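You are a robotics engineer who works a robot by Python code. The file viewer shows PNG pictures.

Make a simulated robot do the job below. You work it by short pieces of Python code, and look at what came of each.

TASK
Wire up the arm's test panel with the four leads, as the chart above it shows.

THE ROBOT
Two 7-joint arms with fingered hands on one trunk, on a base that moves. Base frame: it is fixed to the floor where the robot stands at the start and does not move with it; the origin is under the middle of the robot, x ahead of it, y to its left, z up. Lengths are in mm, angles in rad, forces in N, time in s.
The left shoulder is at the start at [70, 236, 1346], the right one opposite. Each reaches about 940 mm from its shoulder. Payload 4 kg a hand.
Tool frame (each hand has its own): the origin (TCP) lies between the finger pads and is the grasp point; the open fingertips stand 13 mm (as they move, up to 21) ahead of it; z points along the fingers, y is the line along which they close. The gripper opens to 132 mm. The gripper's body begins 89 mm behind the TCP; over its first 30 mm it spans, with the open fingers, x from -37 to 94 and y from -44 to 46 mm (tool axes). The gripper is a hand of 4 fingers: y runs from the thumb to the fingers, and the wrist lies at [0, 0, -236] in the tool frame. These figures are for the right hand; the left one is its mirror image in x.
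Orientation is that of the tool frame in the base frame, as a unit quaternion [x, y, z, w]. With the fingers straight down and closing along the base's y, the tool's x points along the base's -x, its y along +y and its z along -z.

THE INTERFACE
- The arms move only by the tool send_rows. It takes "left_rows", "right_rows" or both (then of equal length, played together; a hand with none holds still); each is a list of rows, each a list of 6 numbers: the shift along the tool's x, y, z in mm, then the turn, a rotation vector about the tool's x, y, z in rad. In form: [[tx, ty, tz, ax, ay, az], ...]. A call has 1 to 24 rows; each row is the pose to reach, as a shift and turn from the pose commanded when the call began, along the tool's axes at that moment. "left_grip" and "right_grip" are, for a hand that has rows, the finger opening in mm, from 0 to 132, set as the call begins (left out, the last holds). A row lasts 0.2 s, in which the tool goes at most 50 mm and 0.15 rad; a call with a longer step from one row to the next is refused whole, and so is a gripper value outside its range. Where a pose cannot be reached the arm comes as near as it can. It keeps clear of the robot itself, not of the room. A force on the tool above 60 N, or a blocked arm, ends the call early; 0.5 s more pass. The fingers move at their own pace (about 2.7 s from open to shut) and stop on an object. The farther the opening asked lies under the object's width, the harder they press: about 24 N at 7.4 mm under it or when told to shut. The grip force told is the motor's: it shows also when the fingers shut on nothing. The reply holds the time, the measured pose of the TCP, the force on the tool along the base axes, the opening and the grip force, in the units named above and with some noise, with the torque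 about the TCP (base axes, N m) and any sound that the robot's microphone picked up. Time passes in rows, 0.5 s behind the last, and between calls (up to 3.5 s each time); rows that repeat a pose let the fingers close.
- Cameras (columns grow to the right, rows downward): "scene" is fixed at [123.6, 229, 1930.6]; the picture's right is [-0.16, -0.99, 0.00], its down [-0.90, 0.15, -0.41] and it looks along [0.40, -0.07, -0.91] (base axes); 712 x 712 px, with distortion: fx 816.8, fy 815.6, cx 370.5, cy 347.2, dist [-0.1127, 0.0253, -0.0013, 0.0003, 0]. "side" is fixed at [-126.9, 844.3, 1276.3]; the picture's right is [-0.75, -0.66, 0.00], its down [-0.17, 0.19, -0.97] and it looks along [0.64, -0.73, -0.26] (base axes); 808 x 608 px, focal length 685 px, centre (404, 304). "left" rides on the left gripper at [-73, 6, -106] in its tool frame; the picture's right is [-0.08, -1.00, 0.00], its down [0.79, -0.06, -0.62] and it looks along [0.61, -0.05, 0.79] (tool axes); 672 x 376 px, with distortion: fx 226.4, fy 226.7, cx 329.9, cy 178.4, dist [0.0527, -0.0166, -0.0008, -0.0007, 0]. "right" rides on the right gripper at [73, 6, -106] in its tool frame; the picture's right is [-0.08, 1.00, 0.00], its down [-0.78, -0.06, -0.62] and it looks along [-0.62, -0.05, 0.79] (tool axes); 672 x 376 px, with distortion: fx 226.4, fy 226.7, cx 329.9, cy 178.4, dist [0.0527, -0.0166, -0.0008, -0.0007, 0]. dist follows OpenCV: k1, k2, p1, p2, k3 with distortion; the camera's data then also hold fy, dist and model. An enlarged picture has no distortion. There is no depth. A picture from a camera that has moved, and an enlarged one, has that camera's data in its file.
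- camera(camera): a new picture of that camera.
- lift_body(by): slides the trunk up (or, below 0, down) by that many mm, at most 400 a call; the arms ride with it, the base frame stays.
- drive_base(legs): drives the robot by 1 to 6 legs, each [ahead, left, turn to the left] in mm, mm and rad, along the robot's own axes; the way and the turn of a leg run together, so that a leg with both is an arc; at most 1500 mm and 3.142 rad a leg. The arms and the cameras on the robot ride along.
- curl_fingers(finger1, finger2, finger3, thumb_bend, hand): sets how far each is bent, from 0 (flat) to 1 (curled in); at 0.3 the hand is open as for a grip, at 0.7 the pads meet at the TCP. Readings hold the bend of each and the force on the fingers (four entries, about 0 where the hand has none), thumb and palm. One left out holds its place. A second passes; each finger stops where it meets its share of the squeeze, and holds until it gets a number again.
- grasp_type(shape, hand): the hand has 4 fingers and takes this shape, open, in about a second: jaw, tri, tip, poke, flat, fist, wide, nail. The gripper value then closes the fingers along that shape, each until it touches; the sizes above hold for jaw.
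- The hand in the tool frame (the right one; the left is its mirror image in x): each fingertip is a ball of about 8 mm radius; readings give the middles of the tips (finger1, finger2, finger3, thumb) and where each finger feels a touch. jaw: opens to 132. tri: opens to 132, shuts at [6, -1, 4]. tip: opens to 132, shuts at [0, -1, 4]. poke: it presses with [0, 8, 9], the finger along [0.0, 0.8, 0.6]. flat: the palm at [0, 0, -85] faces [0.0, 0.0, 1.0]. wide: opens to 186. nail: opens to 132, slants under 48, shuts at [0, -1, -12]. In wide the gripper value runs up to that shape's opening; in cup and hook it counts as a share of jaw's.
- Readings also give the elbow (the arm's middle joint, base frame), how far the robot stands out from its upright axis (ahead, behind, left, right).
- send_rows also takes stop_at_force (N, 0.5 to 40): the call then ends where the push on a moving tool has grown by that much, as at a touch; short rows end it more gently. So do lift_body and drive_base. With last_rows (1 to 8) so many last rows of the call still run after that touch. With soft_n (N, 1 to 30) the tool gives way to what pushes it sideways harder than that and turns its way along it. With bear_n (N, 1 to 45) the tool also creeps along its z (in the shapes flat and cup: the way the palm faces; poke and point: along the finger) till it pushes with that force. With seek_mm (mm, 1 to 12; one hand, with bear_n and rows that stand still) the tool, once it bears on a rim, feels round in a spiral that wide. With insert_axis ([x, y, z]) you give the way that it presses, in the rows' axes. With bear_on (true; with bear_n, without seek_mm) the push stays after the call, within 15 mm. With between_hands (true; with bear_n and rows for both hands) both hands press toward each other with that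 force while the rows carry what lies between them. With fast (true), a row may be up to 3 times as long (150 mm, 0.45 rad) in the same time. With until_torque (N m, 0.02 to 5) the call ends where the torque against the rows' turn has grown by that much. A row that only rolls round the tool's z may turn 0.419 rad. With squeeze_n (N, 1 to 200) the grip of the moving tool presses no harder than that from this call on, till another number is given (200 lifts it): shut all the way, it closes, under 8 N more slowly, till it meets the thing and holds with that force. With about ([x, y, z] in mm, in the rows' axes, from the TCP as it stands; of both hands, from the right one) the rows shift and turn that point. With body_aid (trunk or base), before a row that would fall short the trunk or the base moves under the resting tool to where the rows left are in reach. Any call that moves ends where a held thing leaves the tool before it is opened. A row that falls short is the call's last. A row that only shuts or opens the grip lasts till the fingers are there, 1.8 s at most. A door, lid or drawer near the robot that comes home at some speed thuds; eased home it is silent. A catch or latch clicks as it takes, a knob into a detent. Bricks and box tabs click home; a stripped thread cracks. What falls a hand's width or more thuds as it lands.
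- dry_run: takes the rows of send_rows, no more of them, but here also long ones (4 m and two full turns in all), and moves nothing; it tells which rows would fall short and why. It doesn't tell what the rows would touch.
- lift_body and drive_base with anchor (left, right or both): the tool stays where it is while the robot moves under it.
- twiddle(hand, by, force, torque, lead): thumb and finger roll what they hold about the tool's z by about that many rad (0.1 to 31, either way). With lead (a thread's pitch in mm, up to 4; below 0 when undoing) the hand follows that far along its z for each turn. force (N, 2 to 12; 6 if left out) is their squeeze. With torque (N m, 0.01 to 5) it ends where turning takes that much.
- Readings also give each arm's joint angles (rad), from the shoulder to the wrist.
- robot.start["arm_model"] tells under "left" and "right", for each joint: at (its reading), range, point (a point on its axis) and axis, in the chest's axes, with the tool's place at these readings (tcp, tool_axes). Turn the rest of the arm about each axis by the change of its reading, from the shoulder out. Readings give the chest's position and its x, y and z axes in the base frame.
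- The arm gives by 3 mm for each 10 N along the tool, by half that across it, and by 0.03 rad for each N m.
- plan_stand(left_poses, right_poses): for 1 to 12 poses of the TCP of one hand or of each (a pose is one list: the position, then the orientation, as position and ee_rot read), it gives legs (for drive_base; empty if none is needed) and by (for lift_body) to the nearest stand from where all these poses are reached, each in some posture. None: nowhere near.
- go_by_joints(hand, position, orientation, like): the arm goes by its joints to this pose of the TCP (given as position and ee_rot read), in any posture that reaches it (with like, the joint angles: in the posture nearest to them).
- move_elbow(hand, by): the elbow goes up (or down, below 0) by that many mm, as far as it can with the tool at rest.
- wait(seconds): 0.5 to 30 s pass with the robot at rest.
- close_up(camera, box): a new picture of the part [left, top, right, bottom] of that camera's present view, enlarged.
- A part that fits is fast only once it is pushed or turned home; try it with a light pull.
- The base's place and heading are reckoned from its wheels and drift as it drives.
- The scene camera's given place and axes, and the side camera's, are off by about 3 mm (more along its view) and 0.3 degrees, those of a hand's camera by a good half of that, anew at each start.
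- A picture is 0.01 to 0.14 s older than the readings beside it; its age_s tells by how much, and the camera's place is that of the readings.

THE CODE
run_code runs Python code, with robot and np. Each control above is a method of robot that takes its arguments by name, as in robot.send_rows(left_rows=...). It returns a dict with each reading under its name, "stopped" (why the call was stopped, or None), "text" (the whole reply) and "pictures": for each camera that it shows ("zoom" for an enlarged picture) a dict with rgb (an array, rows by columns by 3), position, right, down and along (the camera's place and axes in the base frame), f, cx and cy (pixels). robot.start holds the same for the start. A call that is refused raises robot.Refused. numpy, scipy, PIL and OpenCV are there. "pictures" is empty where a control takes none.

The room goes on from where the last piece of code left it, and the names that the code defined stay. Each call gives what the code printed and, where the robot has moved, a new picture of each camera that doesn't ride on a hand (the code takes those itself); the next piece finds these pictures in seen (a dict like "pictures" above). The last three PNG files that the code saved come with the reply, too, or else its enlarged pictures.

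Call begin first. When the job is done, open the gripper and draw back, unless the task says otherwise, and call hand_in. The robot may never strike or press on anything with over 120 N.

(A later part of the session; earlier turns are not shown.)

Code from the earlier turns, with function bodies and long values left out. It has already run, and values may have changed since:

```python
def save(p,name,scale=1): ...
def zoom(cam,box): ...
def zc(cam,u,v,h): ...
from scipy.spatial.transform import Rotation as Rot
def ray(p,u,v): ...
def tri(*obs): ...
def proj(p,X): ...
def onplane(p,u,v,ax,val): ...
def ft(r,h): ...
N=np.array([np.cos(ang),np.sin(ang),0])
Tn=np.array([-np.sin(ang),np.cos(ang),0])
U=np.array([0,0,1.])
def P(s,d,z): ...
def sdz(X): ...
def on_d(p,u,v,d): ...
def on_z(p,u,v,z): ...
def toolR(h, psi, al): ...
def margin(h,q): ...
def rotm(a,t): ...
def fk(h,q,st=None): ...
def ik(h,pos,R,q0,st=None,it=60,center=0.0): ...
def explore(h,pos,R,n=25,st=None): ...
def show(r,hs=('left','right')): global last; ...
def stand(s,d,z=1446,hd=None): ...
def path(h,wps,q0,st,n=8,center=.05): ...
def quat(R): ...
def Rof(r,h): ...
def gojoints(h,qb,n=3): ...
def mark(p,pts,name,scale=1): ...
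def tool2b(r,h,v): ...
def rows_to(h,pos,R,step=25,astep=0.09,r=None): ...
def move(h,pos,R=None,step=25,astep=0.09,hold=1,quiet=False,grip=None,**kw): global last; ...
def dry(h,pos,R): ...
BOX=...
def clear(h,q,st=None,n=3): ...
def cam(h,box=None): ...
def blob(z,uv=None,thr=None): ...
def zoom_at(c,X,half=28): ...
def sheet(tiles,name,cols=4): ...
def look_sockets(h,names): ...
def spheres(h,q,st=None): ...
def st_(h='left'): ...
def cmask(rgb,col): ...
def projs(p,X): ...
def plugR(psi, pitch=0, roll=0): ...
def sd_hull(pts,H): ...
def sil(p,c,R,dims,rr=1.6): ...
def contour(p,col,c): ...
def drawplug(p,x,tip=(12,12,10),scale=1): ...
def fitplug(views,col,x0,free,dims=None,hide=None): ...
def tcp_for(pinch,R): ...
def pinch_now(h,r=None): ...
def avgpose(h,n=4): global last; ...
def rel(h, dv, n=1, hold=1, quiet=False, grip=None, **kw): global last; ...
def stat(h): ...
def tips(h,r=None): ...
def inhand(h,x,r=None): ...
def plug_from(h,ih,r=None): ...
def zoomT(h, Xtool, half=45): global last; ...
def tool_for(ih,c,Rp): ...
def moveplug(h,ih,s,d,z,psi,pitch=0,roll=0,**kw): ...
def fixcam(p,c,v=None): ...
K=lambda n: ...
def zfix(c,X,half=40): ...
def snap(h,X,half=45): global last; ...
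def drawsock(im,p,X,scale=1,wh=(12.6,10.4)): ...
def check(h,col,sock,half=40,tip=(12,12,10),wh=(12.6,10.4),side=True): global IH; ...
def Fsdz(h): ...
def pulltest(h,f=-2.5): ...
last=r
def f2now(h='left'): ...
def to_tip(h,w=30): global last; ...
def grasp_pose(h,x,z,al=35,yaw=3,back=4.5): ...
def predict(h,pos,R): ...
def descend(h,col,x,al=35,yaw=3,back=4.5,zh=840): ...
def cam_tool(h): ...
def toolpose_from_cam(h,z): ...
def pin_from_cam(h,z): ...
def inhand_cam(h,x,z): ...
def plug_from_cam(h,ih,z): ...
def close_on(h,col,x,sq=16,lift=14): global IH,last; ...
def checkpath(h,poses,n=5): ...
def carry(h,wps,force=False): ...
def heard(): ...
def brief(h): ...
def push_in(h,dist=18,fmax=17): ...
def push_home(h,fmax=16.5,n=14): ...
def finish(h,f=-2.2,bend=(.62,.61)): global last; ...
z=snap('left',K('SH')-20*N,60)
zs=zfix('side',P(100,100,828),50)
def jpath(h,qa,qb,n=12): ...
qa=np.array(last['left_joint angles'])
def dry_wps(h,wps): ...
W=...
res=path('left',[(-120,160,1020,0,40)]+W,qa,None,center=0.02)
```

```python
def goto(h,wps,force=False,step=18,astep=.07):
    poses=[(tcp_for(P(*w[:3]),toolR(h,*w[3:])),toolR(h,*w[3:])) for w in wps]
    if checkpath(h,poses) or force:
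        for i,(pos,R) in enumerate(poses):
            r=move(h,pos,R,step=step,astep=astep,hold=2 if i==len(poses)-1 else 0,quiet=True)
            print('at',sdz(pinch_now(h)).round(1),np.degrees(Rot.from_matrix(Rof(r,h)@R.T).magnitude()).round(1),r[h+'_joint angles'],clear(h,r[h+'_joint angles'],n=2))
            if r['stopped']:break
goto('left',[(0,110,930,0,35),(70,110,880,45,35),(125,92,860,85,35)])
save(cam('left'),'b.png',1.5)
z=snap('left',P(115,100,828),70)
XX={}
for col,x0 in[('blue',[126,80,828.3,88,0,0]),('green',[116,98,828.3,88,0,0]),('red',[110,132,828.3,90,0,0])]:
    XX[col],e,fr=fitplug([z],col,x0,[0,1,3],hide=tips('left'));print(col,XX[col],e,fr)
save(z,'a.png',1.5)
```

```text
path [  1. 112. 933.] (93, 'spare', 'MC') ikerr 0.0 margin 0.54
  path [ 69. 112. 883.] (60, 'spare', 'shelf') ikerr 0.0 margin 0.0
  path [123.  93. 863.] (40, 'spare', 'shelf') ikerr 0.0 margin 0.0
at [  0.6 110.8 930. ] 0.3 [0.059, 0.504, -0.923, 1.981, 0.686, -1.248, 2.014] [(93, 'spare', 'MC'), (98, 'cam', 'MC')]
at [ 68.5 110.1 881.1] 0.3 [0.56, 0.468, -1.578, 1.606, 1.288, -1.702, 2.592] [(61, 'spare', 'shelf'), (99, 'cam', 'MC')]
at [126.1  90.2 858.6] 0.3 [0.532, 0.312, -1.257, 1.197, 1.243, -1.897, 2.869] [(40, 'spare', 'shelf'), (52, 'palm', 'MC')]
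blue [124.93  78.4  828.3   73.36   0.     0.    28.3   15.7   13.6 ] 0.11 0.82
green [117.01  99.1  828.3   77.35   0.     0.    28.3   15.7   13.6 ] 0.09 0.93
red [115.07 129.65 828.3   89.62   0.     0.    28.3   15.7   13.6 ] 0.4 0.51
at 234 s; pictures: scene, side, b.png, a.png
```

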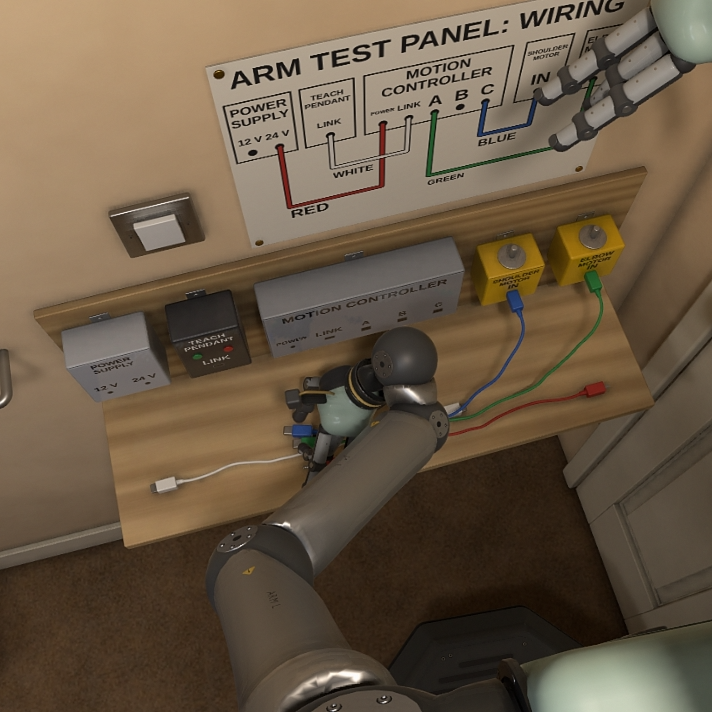

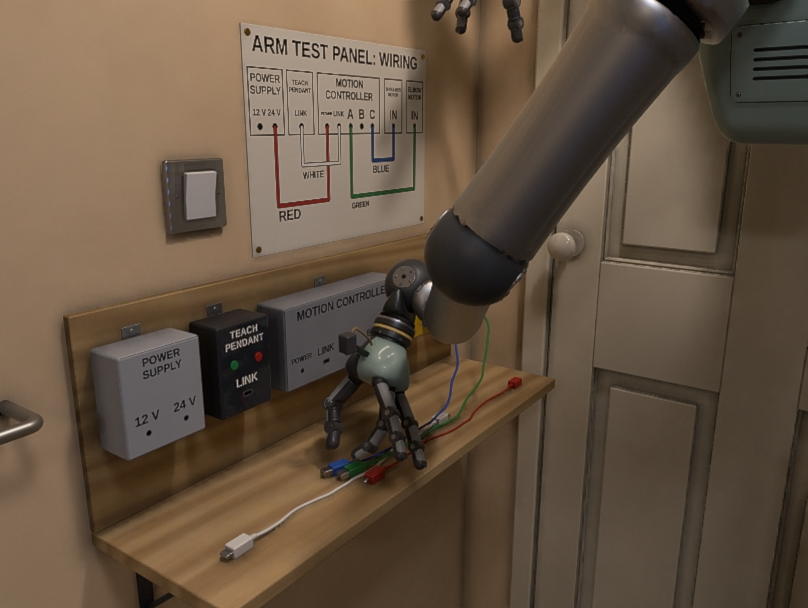

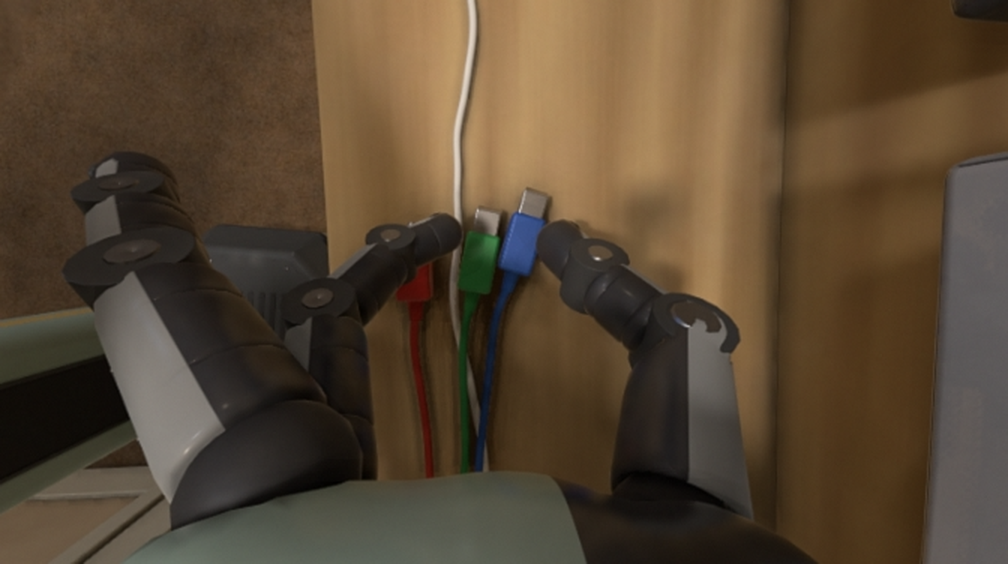

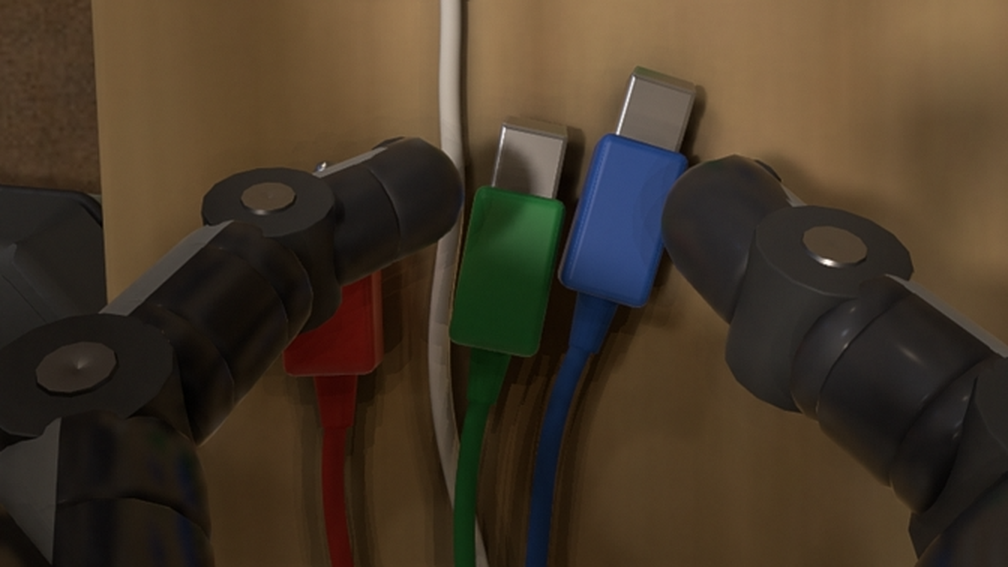

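```python
xb=XX['blue'].copy()
pos,R=grasp_pose('left',xb,850,al=20,yaw=0,back=-22)
print(checkpath('left',[(pos,R),(pos-18*U,R),(pos-18*U+20*N+8*Tn,R)]))
move('left',pos+10*U,R,step=10,quiet=True)
to_tip('left',19)
move('left',pos-5*U,R,step=6,hold=2);stat('left')
z=snap('left',P(*xb[:3])+12*Tn,50);xb,e,fr=fitplug([z],'blue',xb,[0,1,3],hide=tips('left'));print(xb,e,fr)
pin=pin_from_cam('left',z);print('pinch in plug frame',plugR(xb[3]).T@(pin-P(*xb[:3])))
save(drawplug(z,xb,scale=1.5),'a.png')
```

```text
path [145.  73. 854.] (32, 'spare', 'shelf') ikerr 0.0 margin 0.35
  path [145.  73. 836.] (14, 'spare', 'shelf') ikerr 0.0 margin 0.4
  path [153.  53. 836.] (13, 'spare', 'shelf') ikerr 0.0 margin 0.46
True
tip [[-22.9, 101.2, -11.1], [0.2, 14.0, 3.5], [23.0, 98.8, -7.8], [0.4, -17.8, 2.9]] [0.04, 0.67, 0.04, 0.64] 18.1 [0.1, 0.1, 0.0, 0.0, 0.0, 0.1]
left sdz [144.8  73.8 847.6] q [0.243, 0.211, -0.574, 1.347, 1.112, -1.548, 2.367] elbow [ 181.  400. 1118.] F [0.0, -0.2, 0.1] w 19.5 0.0
   err [-0.1  0.3 -1.3] [-0.3  0.4  0.1]
pinch [145.8  72.5 843.6] F(s,d,z) [-0.2  0.   0.1] w 19.5 g 0.0 ff [0.0, 0.0, 0.0, 0.0, 0.1, 0.0]  
[122.21  78.23 828.3   72.21   0.     0.    28.3   15.7   13.6 ] 0.13 0.89
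pinch in plug frame [24.72  0.53 17.63]
at 240 s; pictures: scene, side, a.png
```

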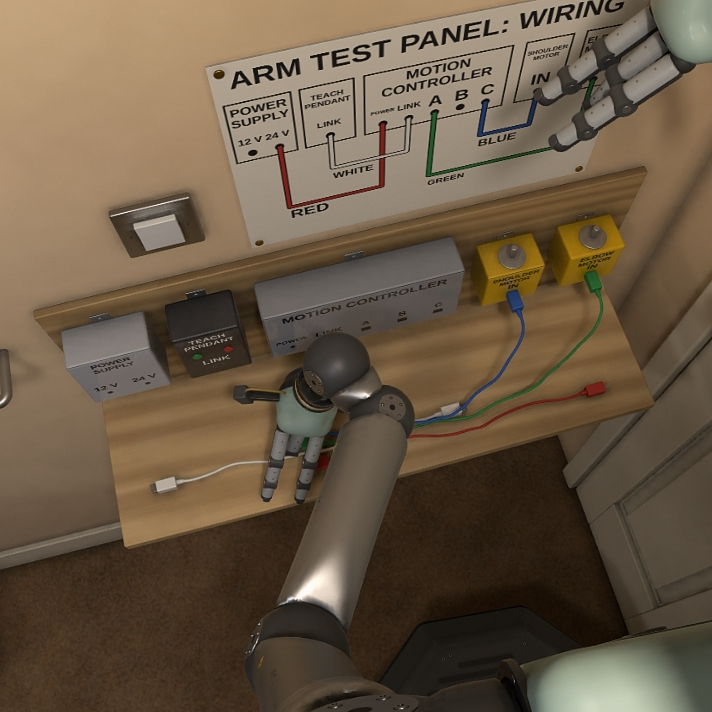

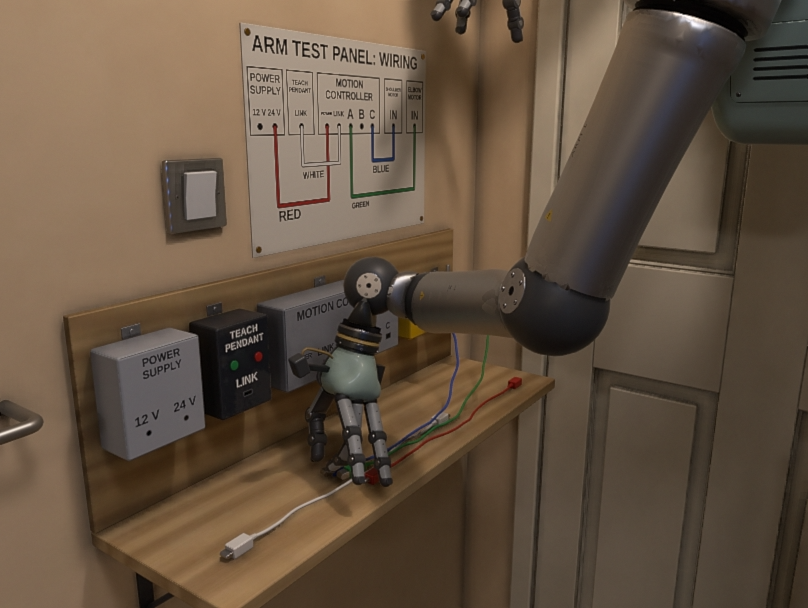

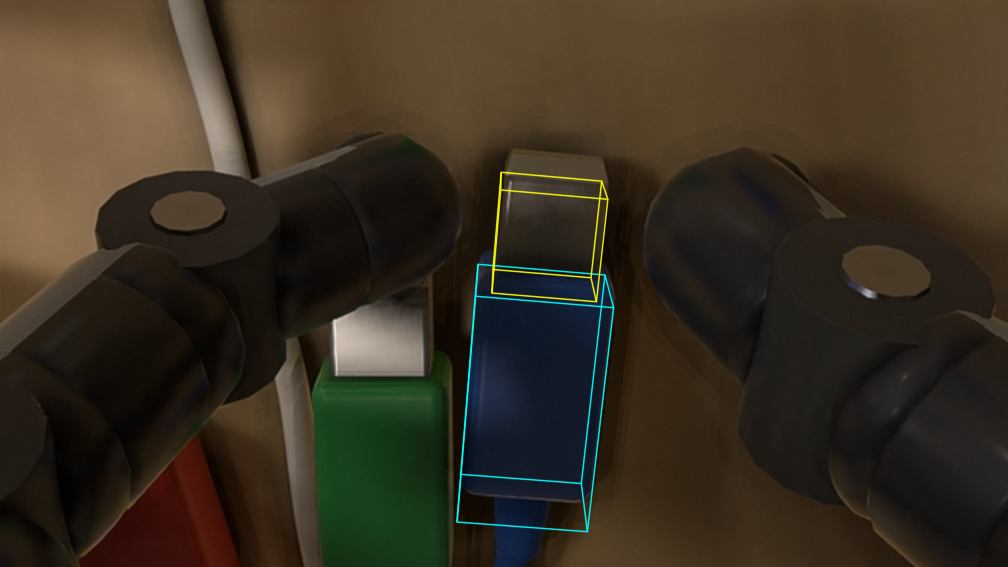

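```python
rel('left',(0,0,-16),n=16,hold=0,stop_at_force=2.5)
z=snap('left',P(*xb[:3])+12*Tn,60);save(z,'a.png',1.5)
if sdz(pinch_now('left'))[2]<833.5:
    rel('left',(0,0,0.3),hold=5,grip=0,squeeze_n=8)
    last=robot.curl_fingers(finger1=0,finger3=0,hand='left');stat('left')
    z=snap('left',P(*xb[:3])+12*Tn,60);save(z,'b.png',1.5)
```

```text
pinch [145.9  71.6 831.6] F(s,d,z) [0.5 1.  1.2] w 19.9 g 0.0 ff [0.0, 0.0, 0.1, 0.1, 0.8, 0.0] STOP stopped in row 16 (left hand): the force on the tool changed by as much as was asked; the 
   >> left_touch: [-, -, -, [6.2, -20.6, 14.0]]
pinch [145.9  71.3 832.1] F(s,d,z) [-0.4  0.4  2.9] w 6.5 g 3.5 ff [0.0, 4.2, 0.0, 0.1, 6.0, 0.0]  
   >> left_touch: [-, [-0.4, 6.2, 6.0], -, [1.7, -7.5, 8.6]]
pinch [146.   71.4 832.1] F(s,d,z) [0.5 0.  1.8] w 98.2 g 5.6 ff [0.1, 4.3, 0.1, 0.0, 6.1, 0.0]  
   >> left_touch: [-, [0.2, 6.6, 4.7], -, [1.8, -8.1, 8.2]]
at 248 s; pictures: scene, side, a.png, b.png
```

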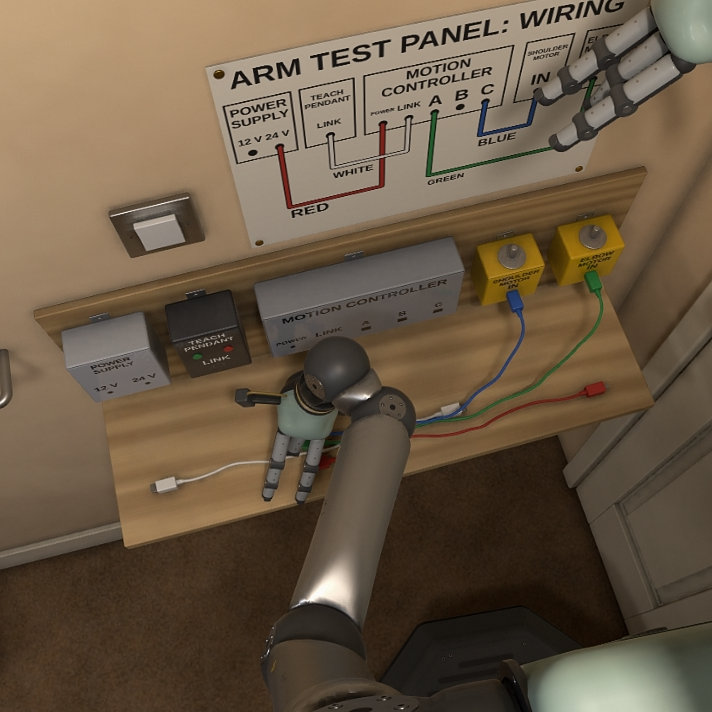

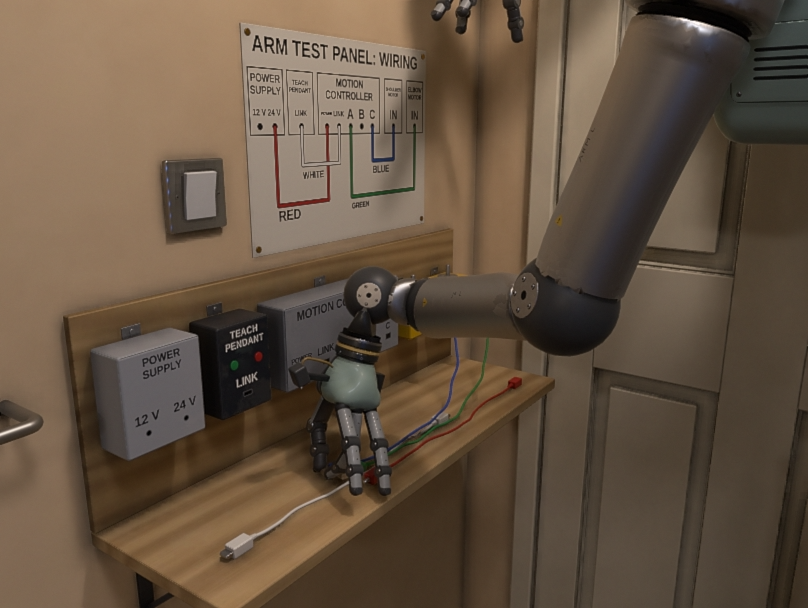

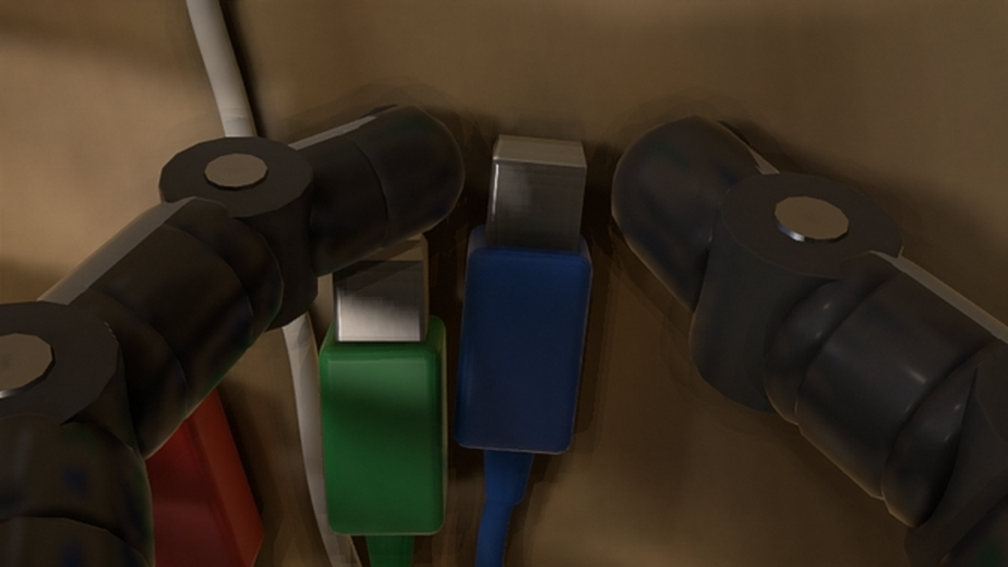

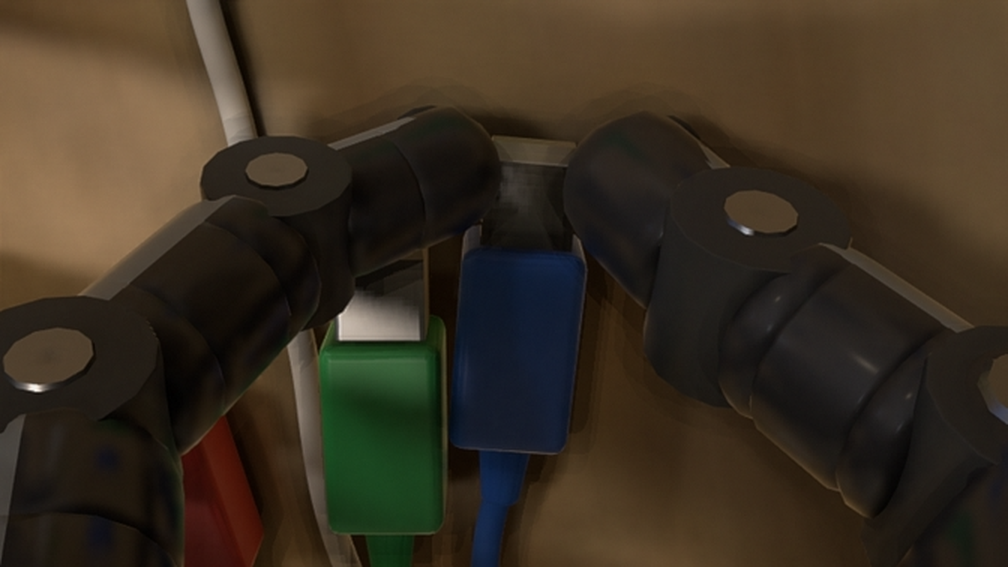

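```python
rel('left',(0,0,2.5),n=2,hold=1)
rel('left',(9,-22,0),n=12,hold=1,stop_at_force=3);st_()
rel('left',(0,0,-1.5),n=2,hold=1)
last=robot.curl_fingers(finger2=.63,thumb_bend=.62,hand='left');stat('left')
rel('left',(0,4,0),n=1,hold=0,quiet=True);rel('left',(0,0,22),n=4,hold=2)
z=snap('left',P(130,70,828),70);save(z,'a.png',1.5)
```

```text
pinch [145.4  73.4 834.9] F(s,d,z) [ 0.5 -0.6 -0.1] w 103.9 g 3.9 ff [0.0, 3.7, 0.1, 0.0, 3.6, 0.0]  
   >> left_touch: [-, [0.1, 5.9, 5.6], -, [0.0, -5.9, 5.6]]
pinch [154.6  50.8 833.5] F(s,d,z) [-0.7  0.2 -0.3] w 104.9 g 3.6 ff [0.0, 3.7, 0.0, 0.0, 3.5, 0.0]  
   >> left_touch: [-, [0.4, 6.1, 5.1], -, [0.4, -5.8, 5.6]]
   clear [(15, 'palm', 'MC'), (16, 'spare', 'shelf'), (18, 'neck', 'MC'), (25, 'cam', 'TP')]
pinch [154.3  49.4 832.1] F(s,d,z) [ 0.5 -0.1  0.5] w 104.9 g 3.4 ff [0.1, 3.8, 0.0, 0.0, 3.6, 0.0]  
   >> left_touch: [-, [0.1, 6.4, 5.3], -, [0.5, -5.8, 5.8]]
pinch [154.2  49.4 832.2] F(s,d,z) [-0.3  0.2  0. ] w 113.8 g 0.2 ff [0.0, 0.0, 0.1, 0.0, 0.1, 0.0]  
pinch [153.8  54.6 854.8] F(s,d,z) [0.  0.  0.1] w 114.2 g 0.0 ff [0.1, 0.1, 0.1, 0.0, 0.0, 0.0]
at 256 s; pictures: scene, side, a.png
```

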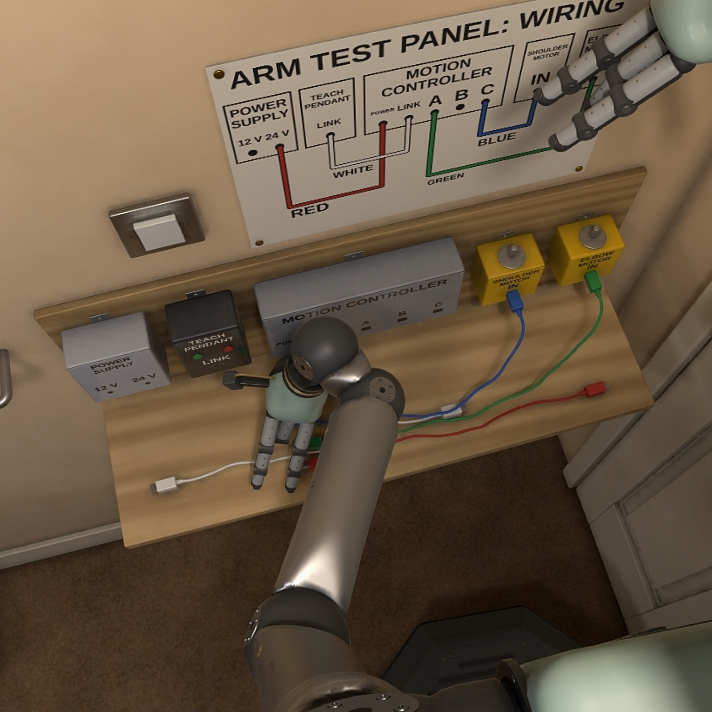

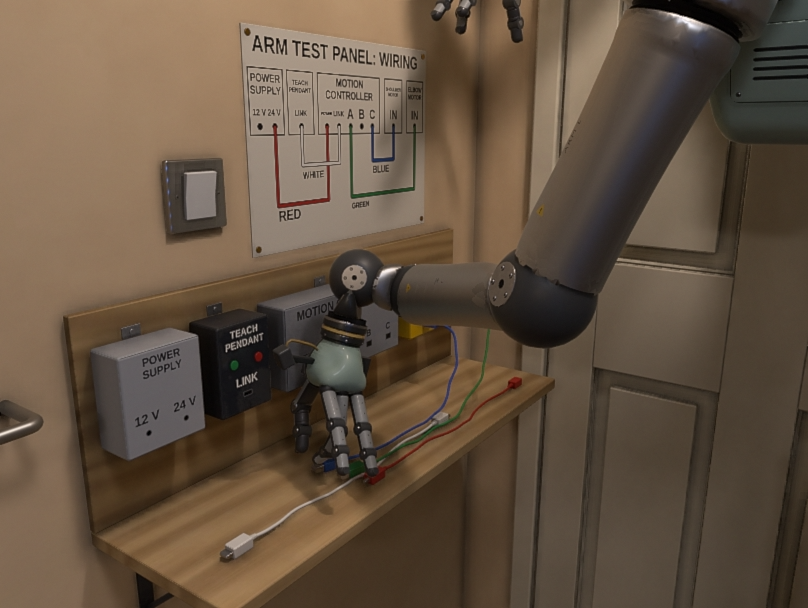

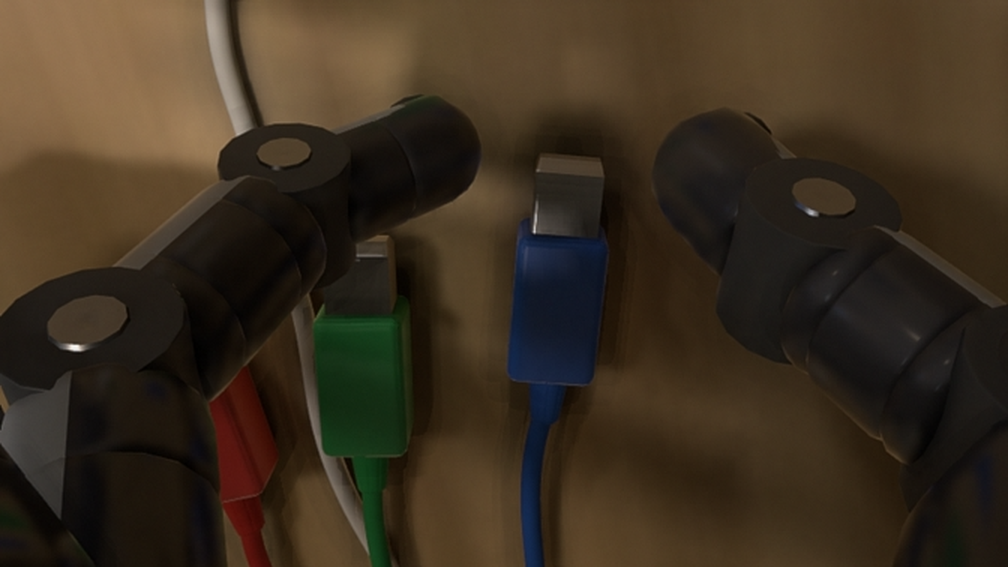

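```python
xb,e,fr=fitplug([z],'blue',[128,60,828.3,75,0,0],[0,1,3],hide=tips('left'));print(xb,e,fr)
pos,R=grasp_pose('left',xb,850,al=35,yaw=3)
print(checkpath('left',[(pos+5*U,R),(pos-19*U,R)]))
move('left',pos+5*U,R,step=10,astep=.05,quiet=True)
to_tip('left',22)
move('left',pos-4*U,R,step=6,hold=2);stat('left');st_()
z=snap('left',P(*xb[:3]),55);xb,e,fr=fitplug([z],'blue',xb,[0,1,3],hide=tips('left'));print(xb,e,fr)
xg,e,fr=fitplug([z],'green',XX['green'],[0,1,3],hide=tips('left'));print(xg,e,fr)
pin=pin_from_cam('left',z);print('pinch in plug frame',plugR(xb[3]).T@(pin-P(*xb[:3])),'green',plugR(xb[3]).T@(P(*xg[:3])-P(*xb[:3])))
save(drawplug(z,xb,scale=1.5),'a.png')
```

```text
[121.27  62.17 828.3   73.16   0.     0.    28.3   15.7   13.6 ] 0.21 0.71
  path [115.  65. 858.] (21, 'palm', 'MC') ikerr 0.0 margin 0.14
  path [115.  65. 834.] (6, 'spare', 'shelf') ikerr 0.0 margin 0.23
True
tip [[-23.0, 99.6, -9.1], [0.2, 17.6, 4.3], [22.0, 102.2, -12.3], [0.7, -21.1, 3.5]] [0.04, 0.64, 0.01, 0.63] 20.4 [0.0, 0.0, 0.1, 0.0, 0.0, 0.0]
left sdz [115.7  66.2 848.9] q [0.469, 0.216, -1.101, 1.098, 1.248, -1.67, 2.658] elbow [ 166.  336. 1147.] F [-0.7, 0.0, 0.2] w 21.0 0.0
   err [ 0.8  1.2 -0.5] [-0.3 -0.  -0.1]
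pinch [117.8  64.7 845.4] F(s,d,z) [0.1 0.7 0.2] w 21.0 g 0.0 ff [0.0, 0.1, 0.0, 0.1, 0.0, 0.0]  
   clear [(19, 'spare', 'shelf'), (36, 'palm', 'MC'), (41, 'neck', 'MC'), (50, 'wrist', 'MC')]
[122.09  60.83 828.3   72.84   0.     0.    28.3   15.7   13.6 ] 0.07 0.91
[116.05  99.66 828.3   78.12   0.     0.    28.3   15.7   13.6 ] 0.24 0.62
pinch in plug frame [-6.2   1.21 18.46] green [-17.23  35.32   0.  ]
at 262 s; pictures: scene, side, a.png
```

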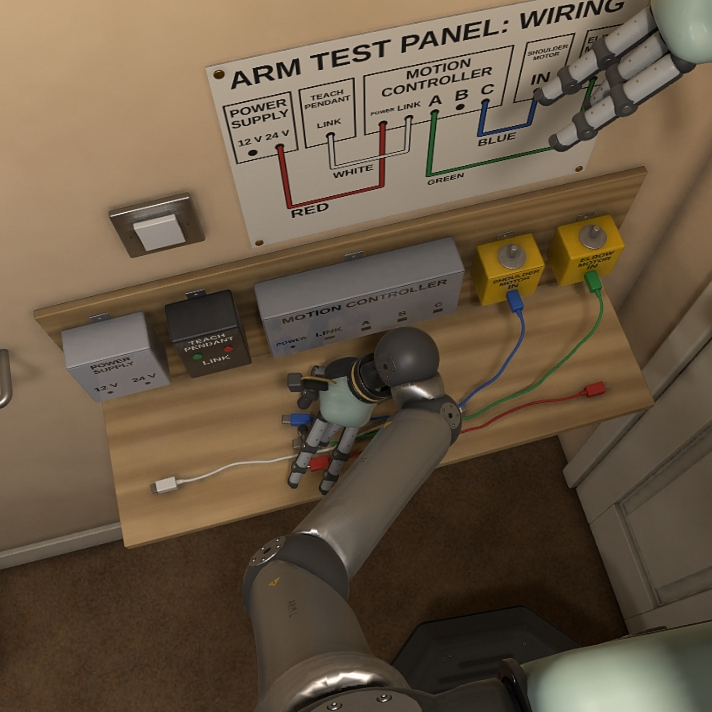

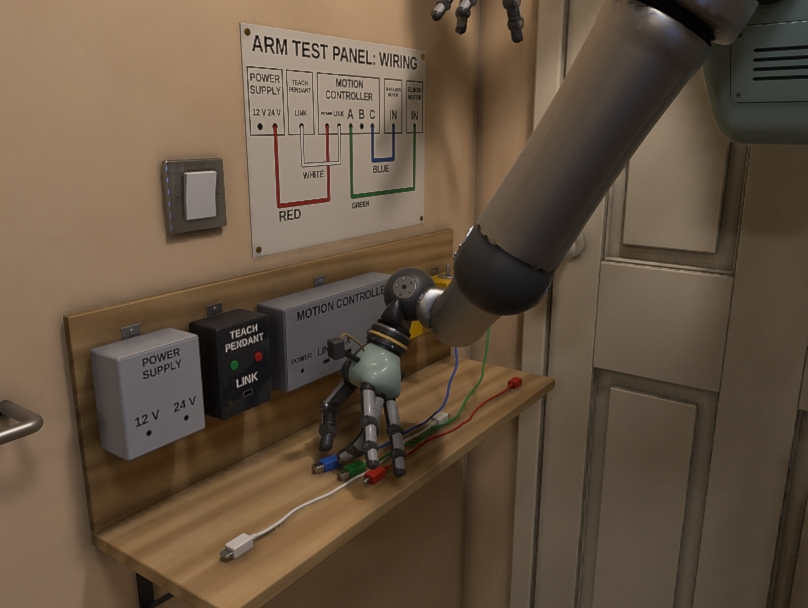

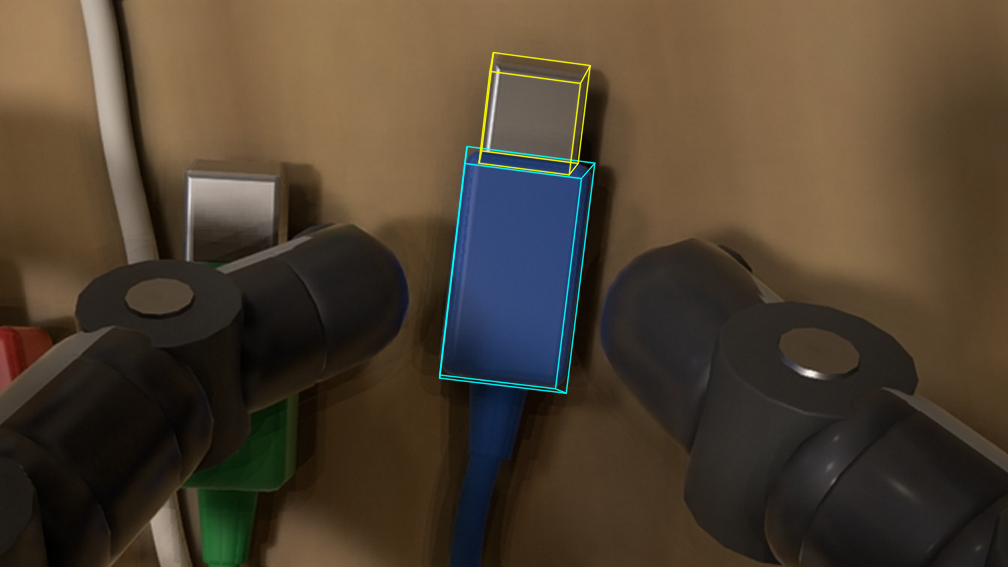

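```python
def relplug(h,x,v,**kw):
    w=plugR(x[3])@np.array(v,float);return rel(h,(w@Tn,-w@N,w[2]),**kw)
relplug('left',xb,(2.2,-2.4,0),n=1,hold=1)
rel('left',(0,0,-17),n=17,hold=0,stop_at_force=2.5)
z=snap('left',P(*xb[:3]),55);xb,e,fr=fitplug([z],'blue',xb,[0,1,3],hide=tips('left'));print(xb,e,fr)
pin=pin_from_cam('left',z);print('pinch in plug frame',plugR(xb[3]).T@(pin-P(*xb[:3])))
save(drawplug(z,xb,scale=1.5),'a.png');save(zfix('side',P(115,80,830),35),'b.png')
```

```text
pinch [119.1  61.2 845.9] F(s,d,z) [-0.3 -0.3 -0.5] w 21.0 g 0.1 ff [0.0, 0.1, 0.0, 0.0, 0.1, 0.0]  
pinch [119.6  61.2 833.5] F(s,d,z) [-0.9  0.5  0.1] w 21.9 g 0.1 ff [0.0, 0.1, 0.0, 0.0, 0.1, 0.0] STOP stopped in row 14 (left hand): the force on the tool changed by as much as was asked; the 
[121.92  60.86 828.3   72.54   0.     0.    28.3   15.7   13.6 ] 0.09 0.94
pinch in plug frame [-3.21 -1.4   6.26]
at 266 s; pictures: scene, side, a.png, b.png
```

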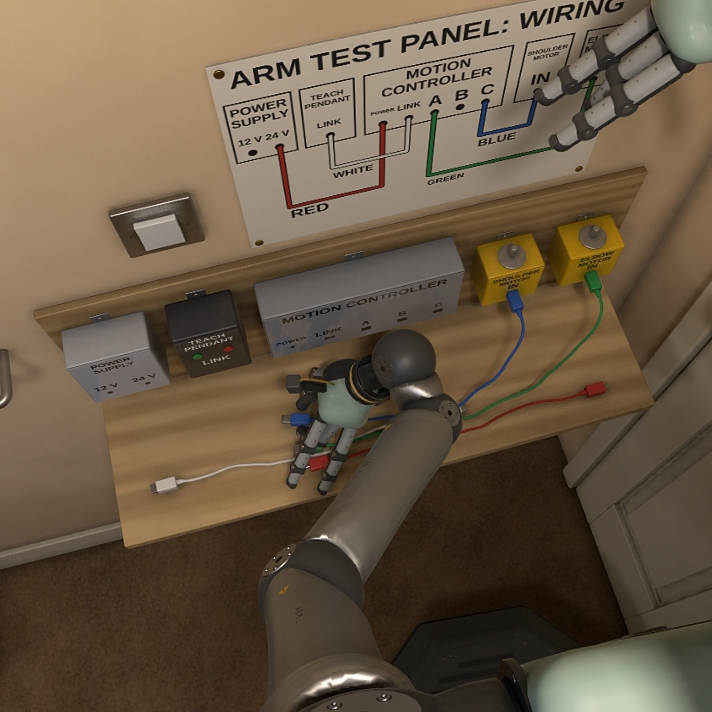

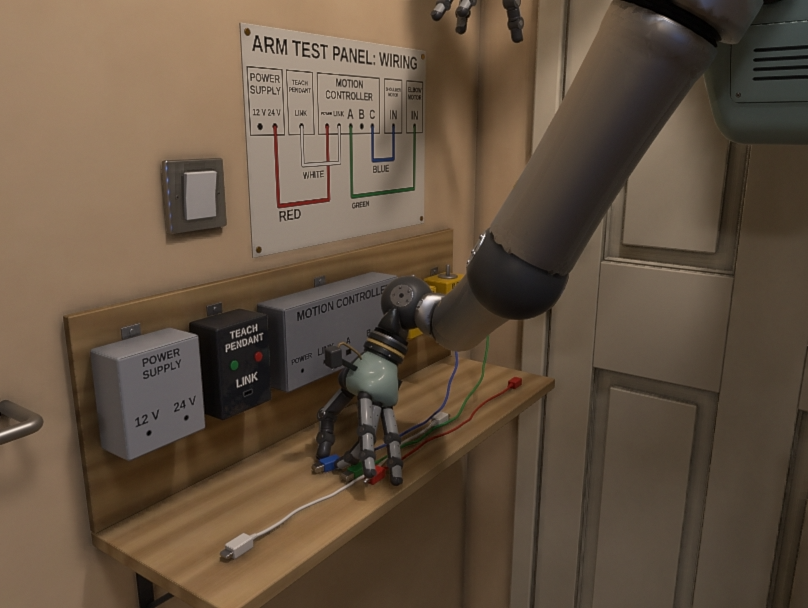

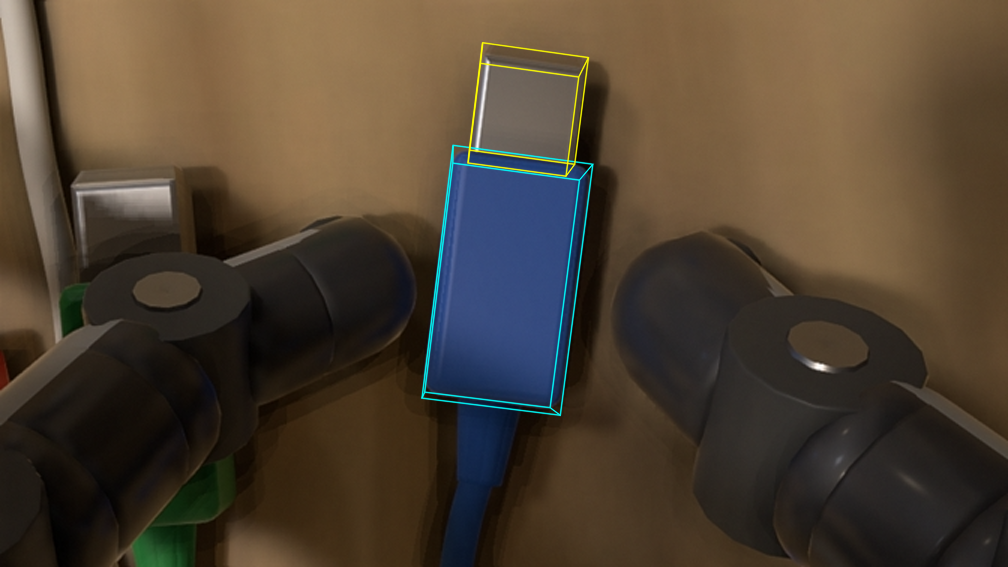

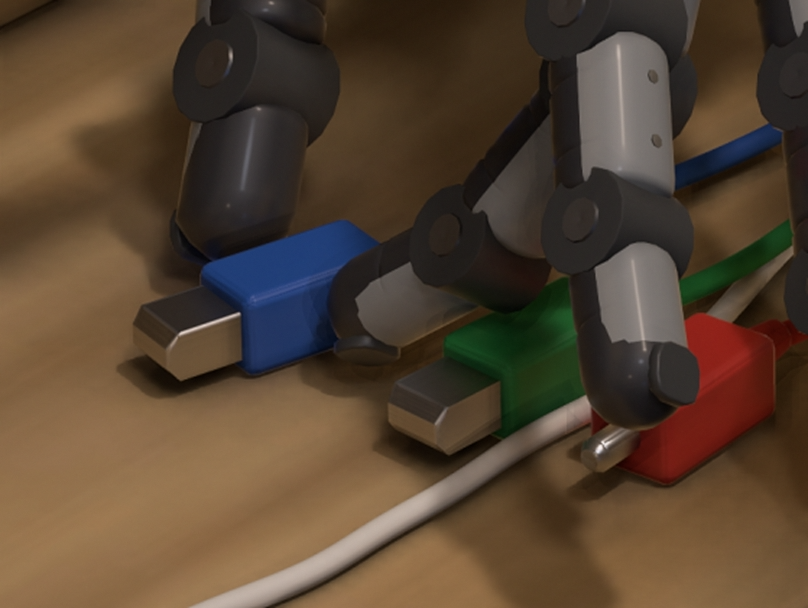

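```python
rel('left',(0,0,4),n=1,hold=0,quiet=True)
pos,R=grasp_pose('left',xb,838,al=20,yaw=0,back=1);pos=pos+plugR(xb[3])@np.array([0,-1,0.])
print(checkpath('left',[(pos,R),(pos-7*U,R),(pos+3*U-60*Tn,R)]))
move('left',pos,R,step=6,astep=.04,hold=2,quiet=True)
rel('left',(0,0,-9),n=9,hold=0,stop_at_force=2.5)
rel('left',(0,0,0.3),hold=5,grip=0,squeeze_n=10)
last=robot.curl_fingers(finger1=0,finger3=0,hand='left');stat('left')
z=snap('left',P(*xb[:3]),55);save(z,'a.png',1.5)
rel('left',(0,0,10),n=4,hold=1)
save(zfix('side',P(115,80,835),35),'b.png')
```

```text
path [120.  62. 842.] (14, 'spare', 'shelf') ikerr 0.0 margin 0.46
  path [120.  62. 835.] (12, 'spare', 'shelf') ikerr 0.0 margin 0.48
  path [ 60.  62. 845.] (14, 'spare', 'shelf') ikerr 0.0 margin 0.4
True
pinch [120.1  59.7 832.3] F(s,d,z) [-0.5  0.5  0. ] w 21.9 g 0.0 ff [0.1, 0.0, 0.1, 0.0, 0.3, 0.0] STOP stopped in row 9 (left hand): the force on the tool changed by as much as was asked; the c
   >> left_touch: [-, -, -, [5.8, -23.4, 15.2]]
pinch [120.2  59.8 832.3] F(s,d,z) [0.6 0.6 0. ] w 11.9 g 4.4 ff [0.0, 4.2, 0.1, 0.0, 4.3, 0.0]  
   >> left_touch: [-, [-0.4, 7.8, 4.5], -, [1.0, -8.8, 5.1]]
pinch [120.2  59.8 832.3] F(s,d,z) [-0.8  1.   0.3] w 95.3 g 3.9 ff [0.0, 3.9, 0.0, 0.0, 4.4, 0.0]  
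   >> left_touch: [-, [0.1, 8.0, 5.1], -, [-0.2, -9.0, 5.4]]
pinch [121.   60.  841.7] F(s,d,z) [-0.2  0.1 -0.1] w 93.3 g 4.0 ff [0.0, 4.0, 0.1, 0.1, 4.0, 0.1]  
   >> left_touch: [-, [-0.5, 8.1, 5.7], -, [0.1, -8.0, 4.5]]
at 276 s; pictures: scene, side, a.png, b.png
```

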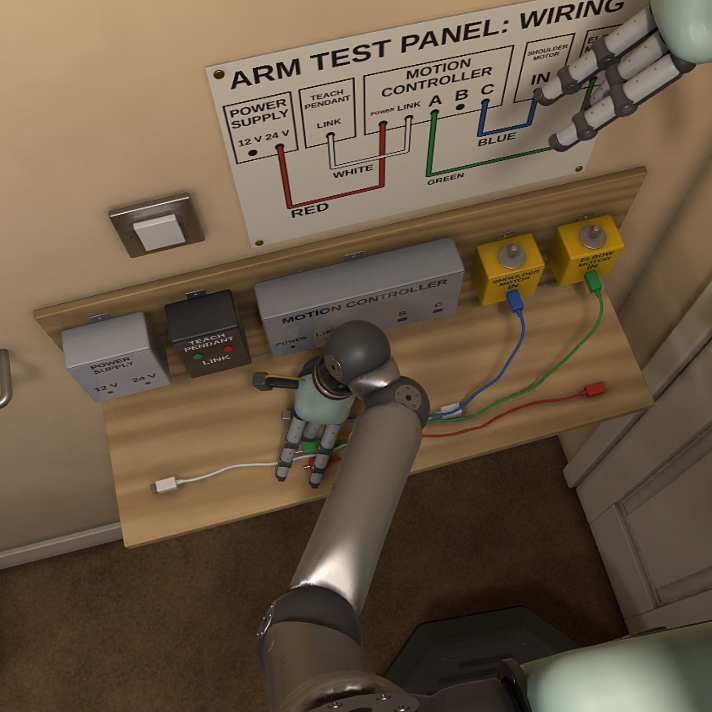

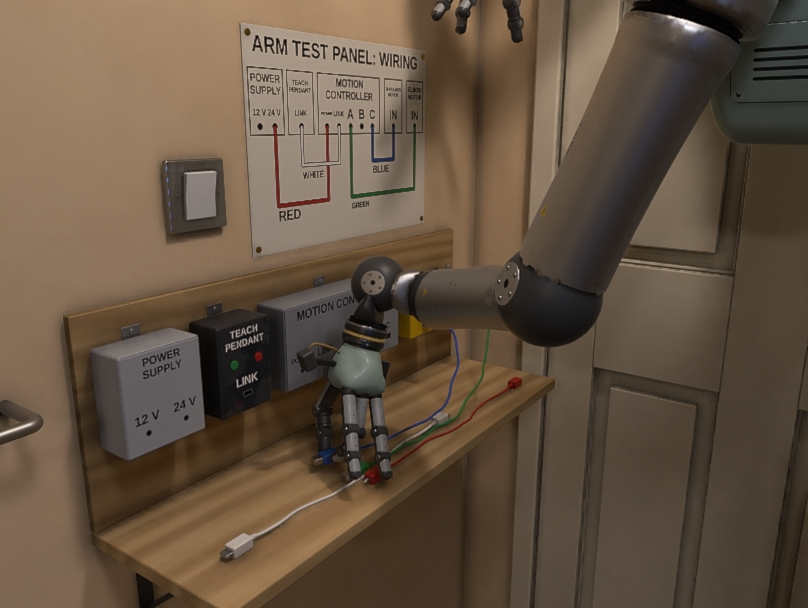

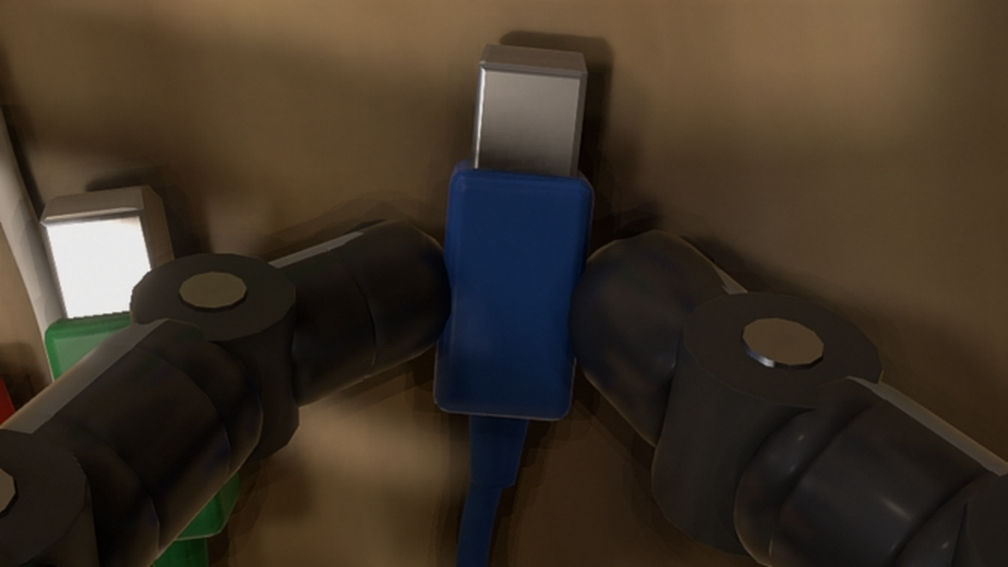

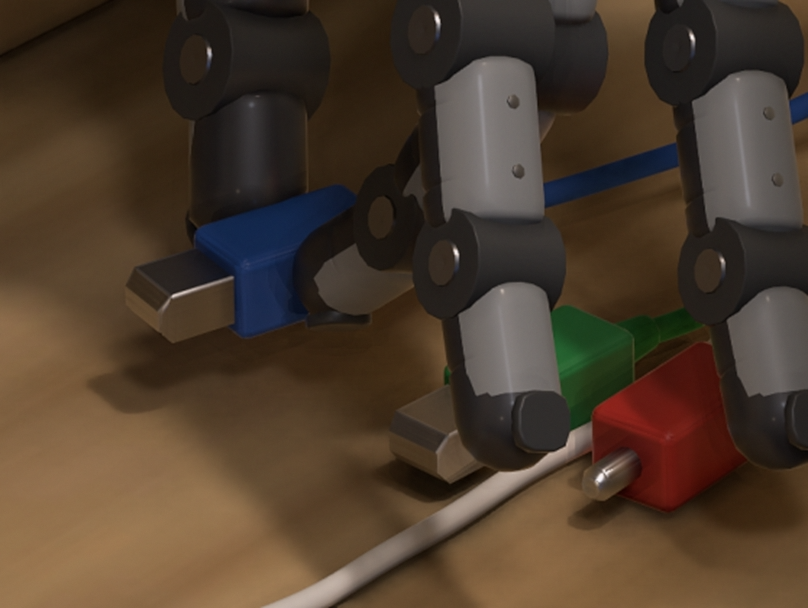

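```python
rel('left',(-65,2,0),n=12,hold=1);st_()
rel('left',(0,0,-12),n=12,hold=0,stop_at_force=2)
last=robot.curl_fingers(finger2=.62,thumb_bend=.61,hand='left');stat('left')
rel('left',(0,0,18),n=3,hold=1,quiet=True)
xb[0]-=65;xb[1]+=2
pos,R=grasp_pose('left',xb,855,al=35,yaw=3)
print(checkpath('left',[(pos,R),(pos-24*U,R)]))
move('left',pos,R,step=10,astep=.05,quiet=True)
to_tip('left',26)
z=snap('left',P(*xb[:3]),55);xb,e,fr=fitplug([z],'blue',xb,[0,1,3],hide=tips('left'));print(xb,e,fr)
save(drawplug(z,xb,scale=1.5),'a.png');save(cam('left'),'b.png',1.5)
```

```text
pinch [ 54.5  61.8 841.1] F(s,d,z) [-0.3 -0.9 -0.4] w 93.3 g 3.5 ff [0.0, 4.0, 0.0, 0.1, 3.8, 0.0]  
   >> left_touch: [-, [-0.6, 7.9, 4.5], -, [-0.6, -7.8, 4.0]]
   clear [(22, 'spare', 'shelf'), (29, 'palm', 'MC'), (33, 'neck', 'MC'), (41, 'cam', 'MC')]
pinch [ 54.6  62.7 833.1] F(s,d,z) [0.2 0.5 1.7] w 93.4 g 4.6 ff [0.0, 4.1, 0.0, 0.0, 4.9, 0.0] STOP stopped in row 12 (left hand): the force on the tool changed by as much as was asked; the 
   >> left_touch: [-, [0.2, 8.2, 5.4], -, [0.8, -10.6, 5.0]]
pinch [ 54.7  62.6 833. ] F(s,d,z) [ 0.2 -0.3 -1.3] w 104.3 g 0.4 ff [0.0, 0.0, 0.0, 0.0, 0.4, 0.1]  
  path [ 51.  66. 858.] (30, 'palm', 'MC') ikerr 0.0 margin 0.21
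  path [ 51.  66. 834.] (6, 'spare', 'shelf') ikerr 0.0 margin 0.26
True
tip [[-22.7, 99.3, -9.2], [-0.1, 19.4, 5.1], [22.9, 99.7, -10.0], [0.5, -22.0, 2.7]] [0.04, 0.63, 0.02, 0.62] 25.5 [0.0, 0.0, 0.0, 0.0, 0.0, 0.1]
[ 54.64  60.23 828.3   66.53   0.     0.    28.3   15.7   13.6 ] 0.08 0.93
at 289 s; pictures: scene, side, a.png, b.png
```

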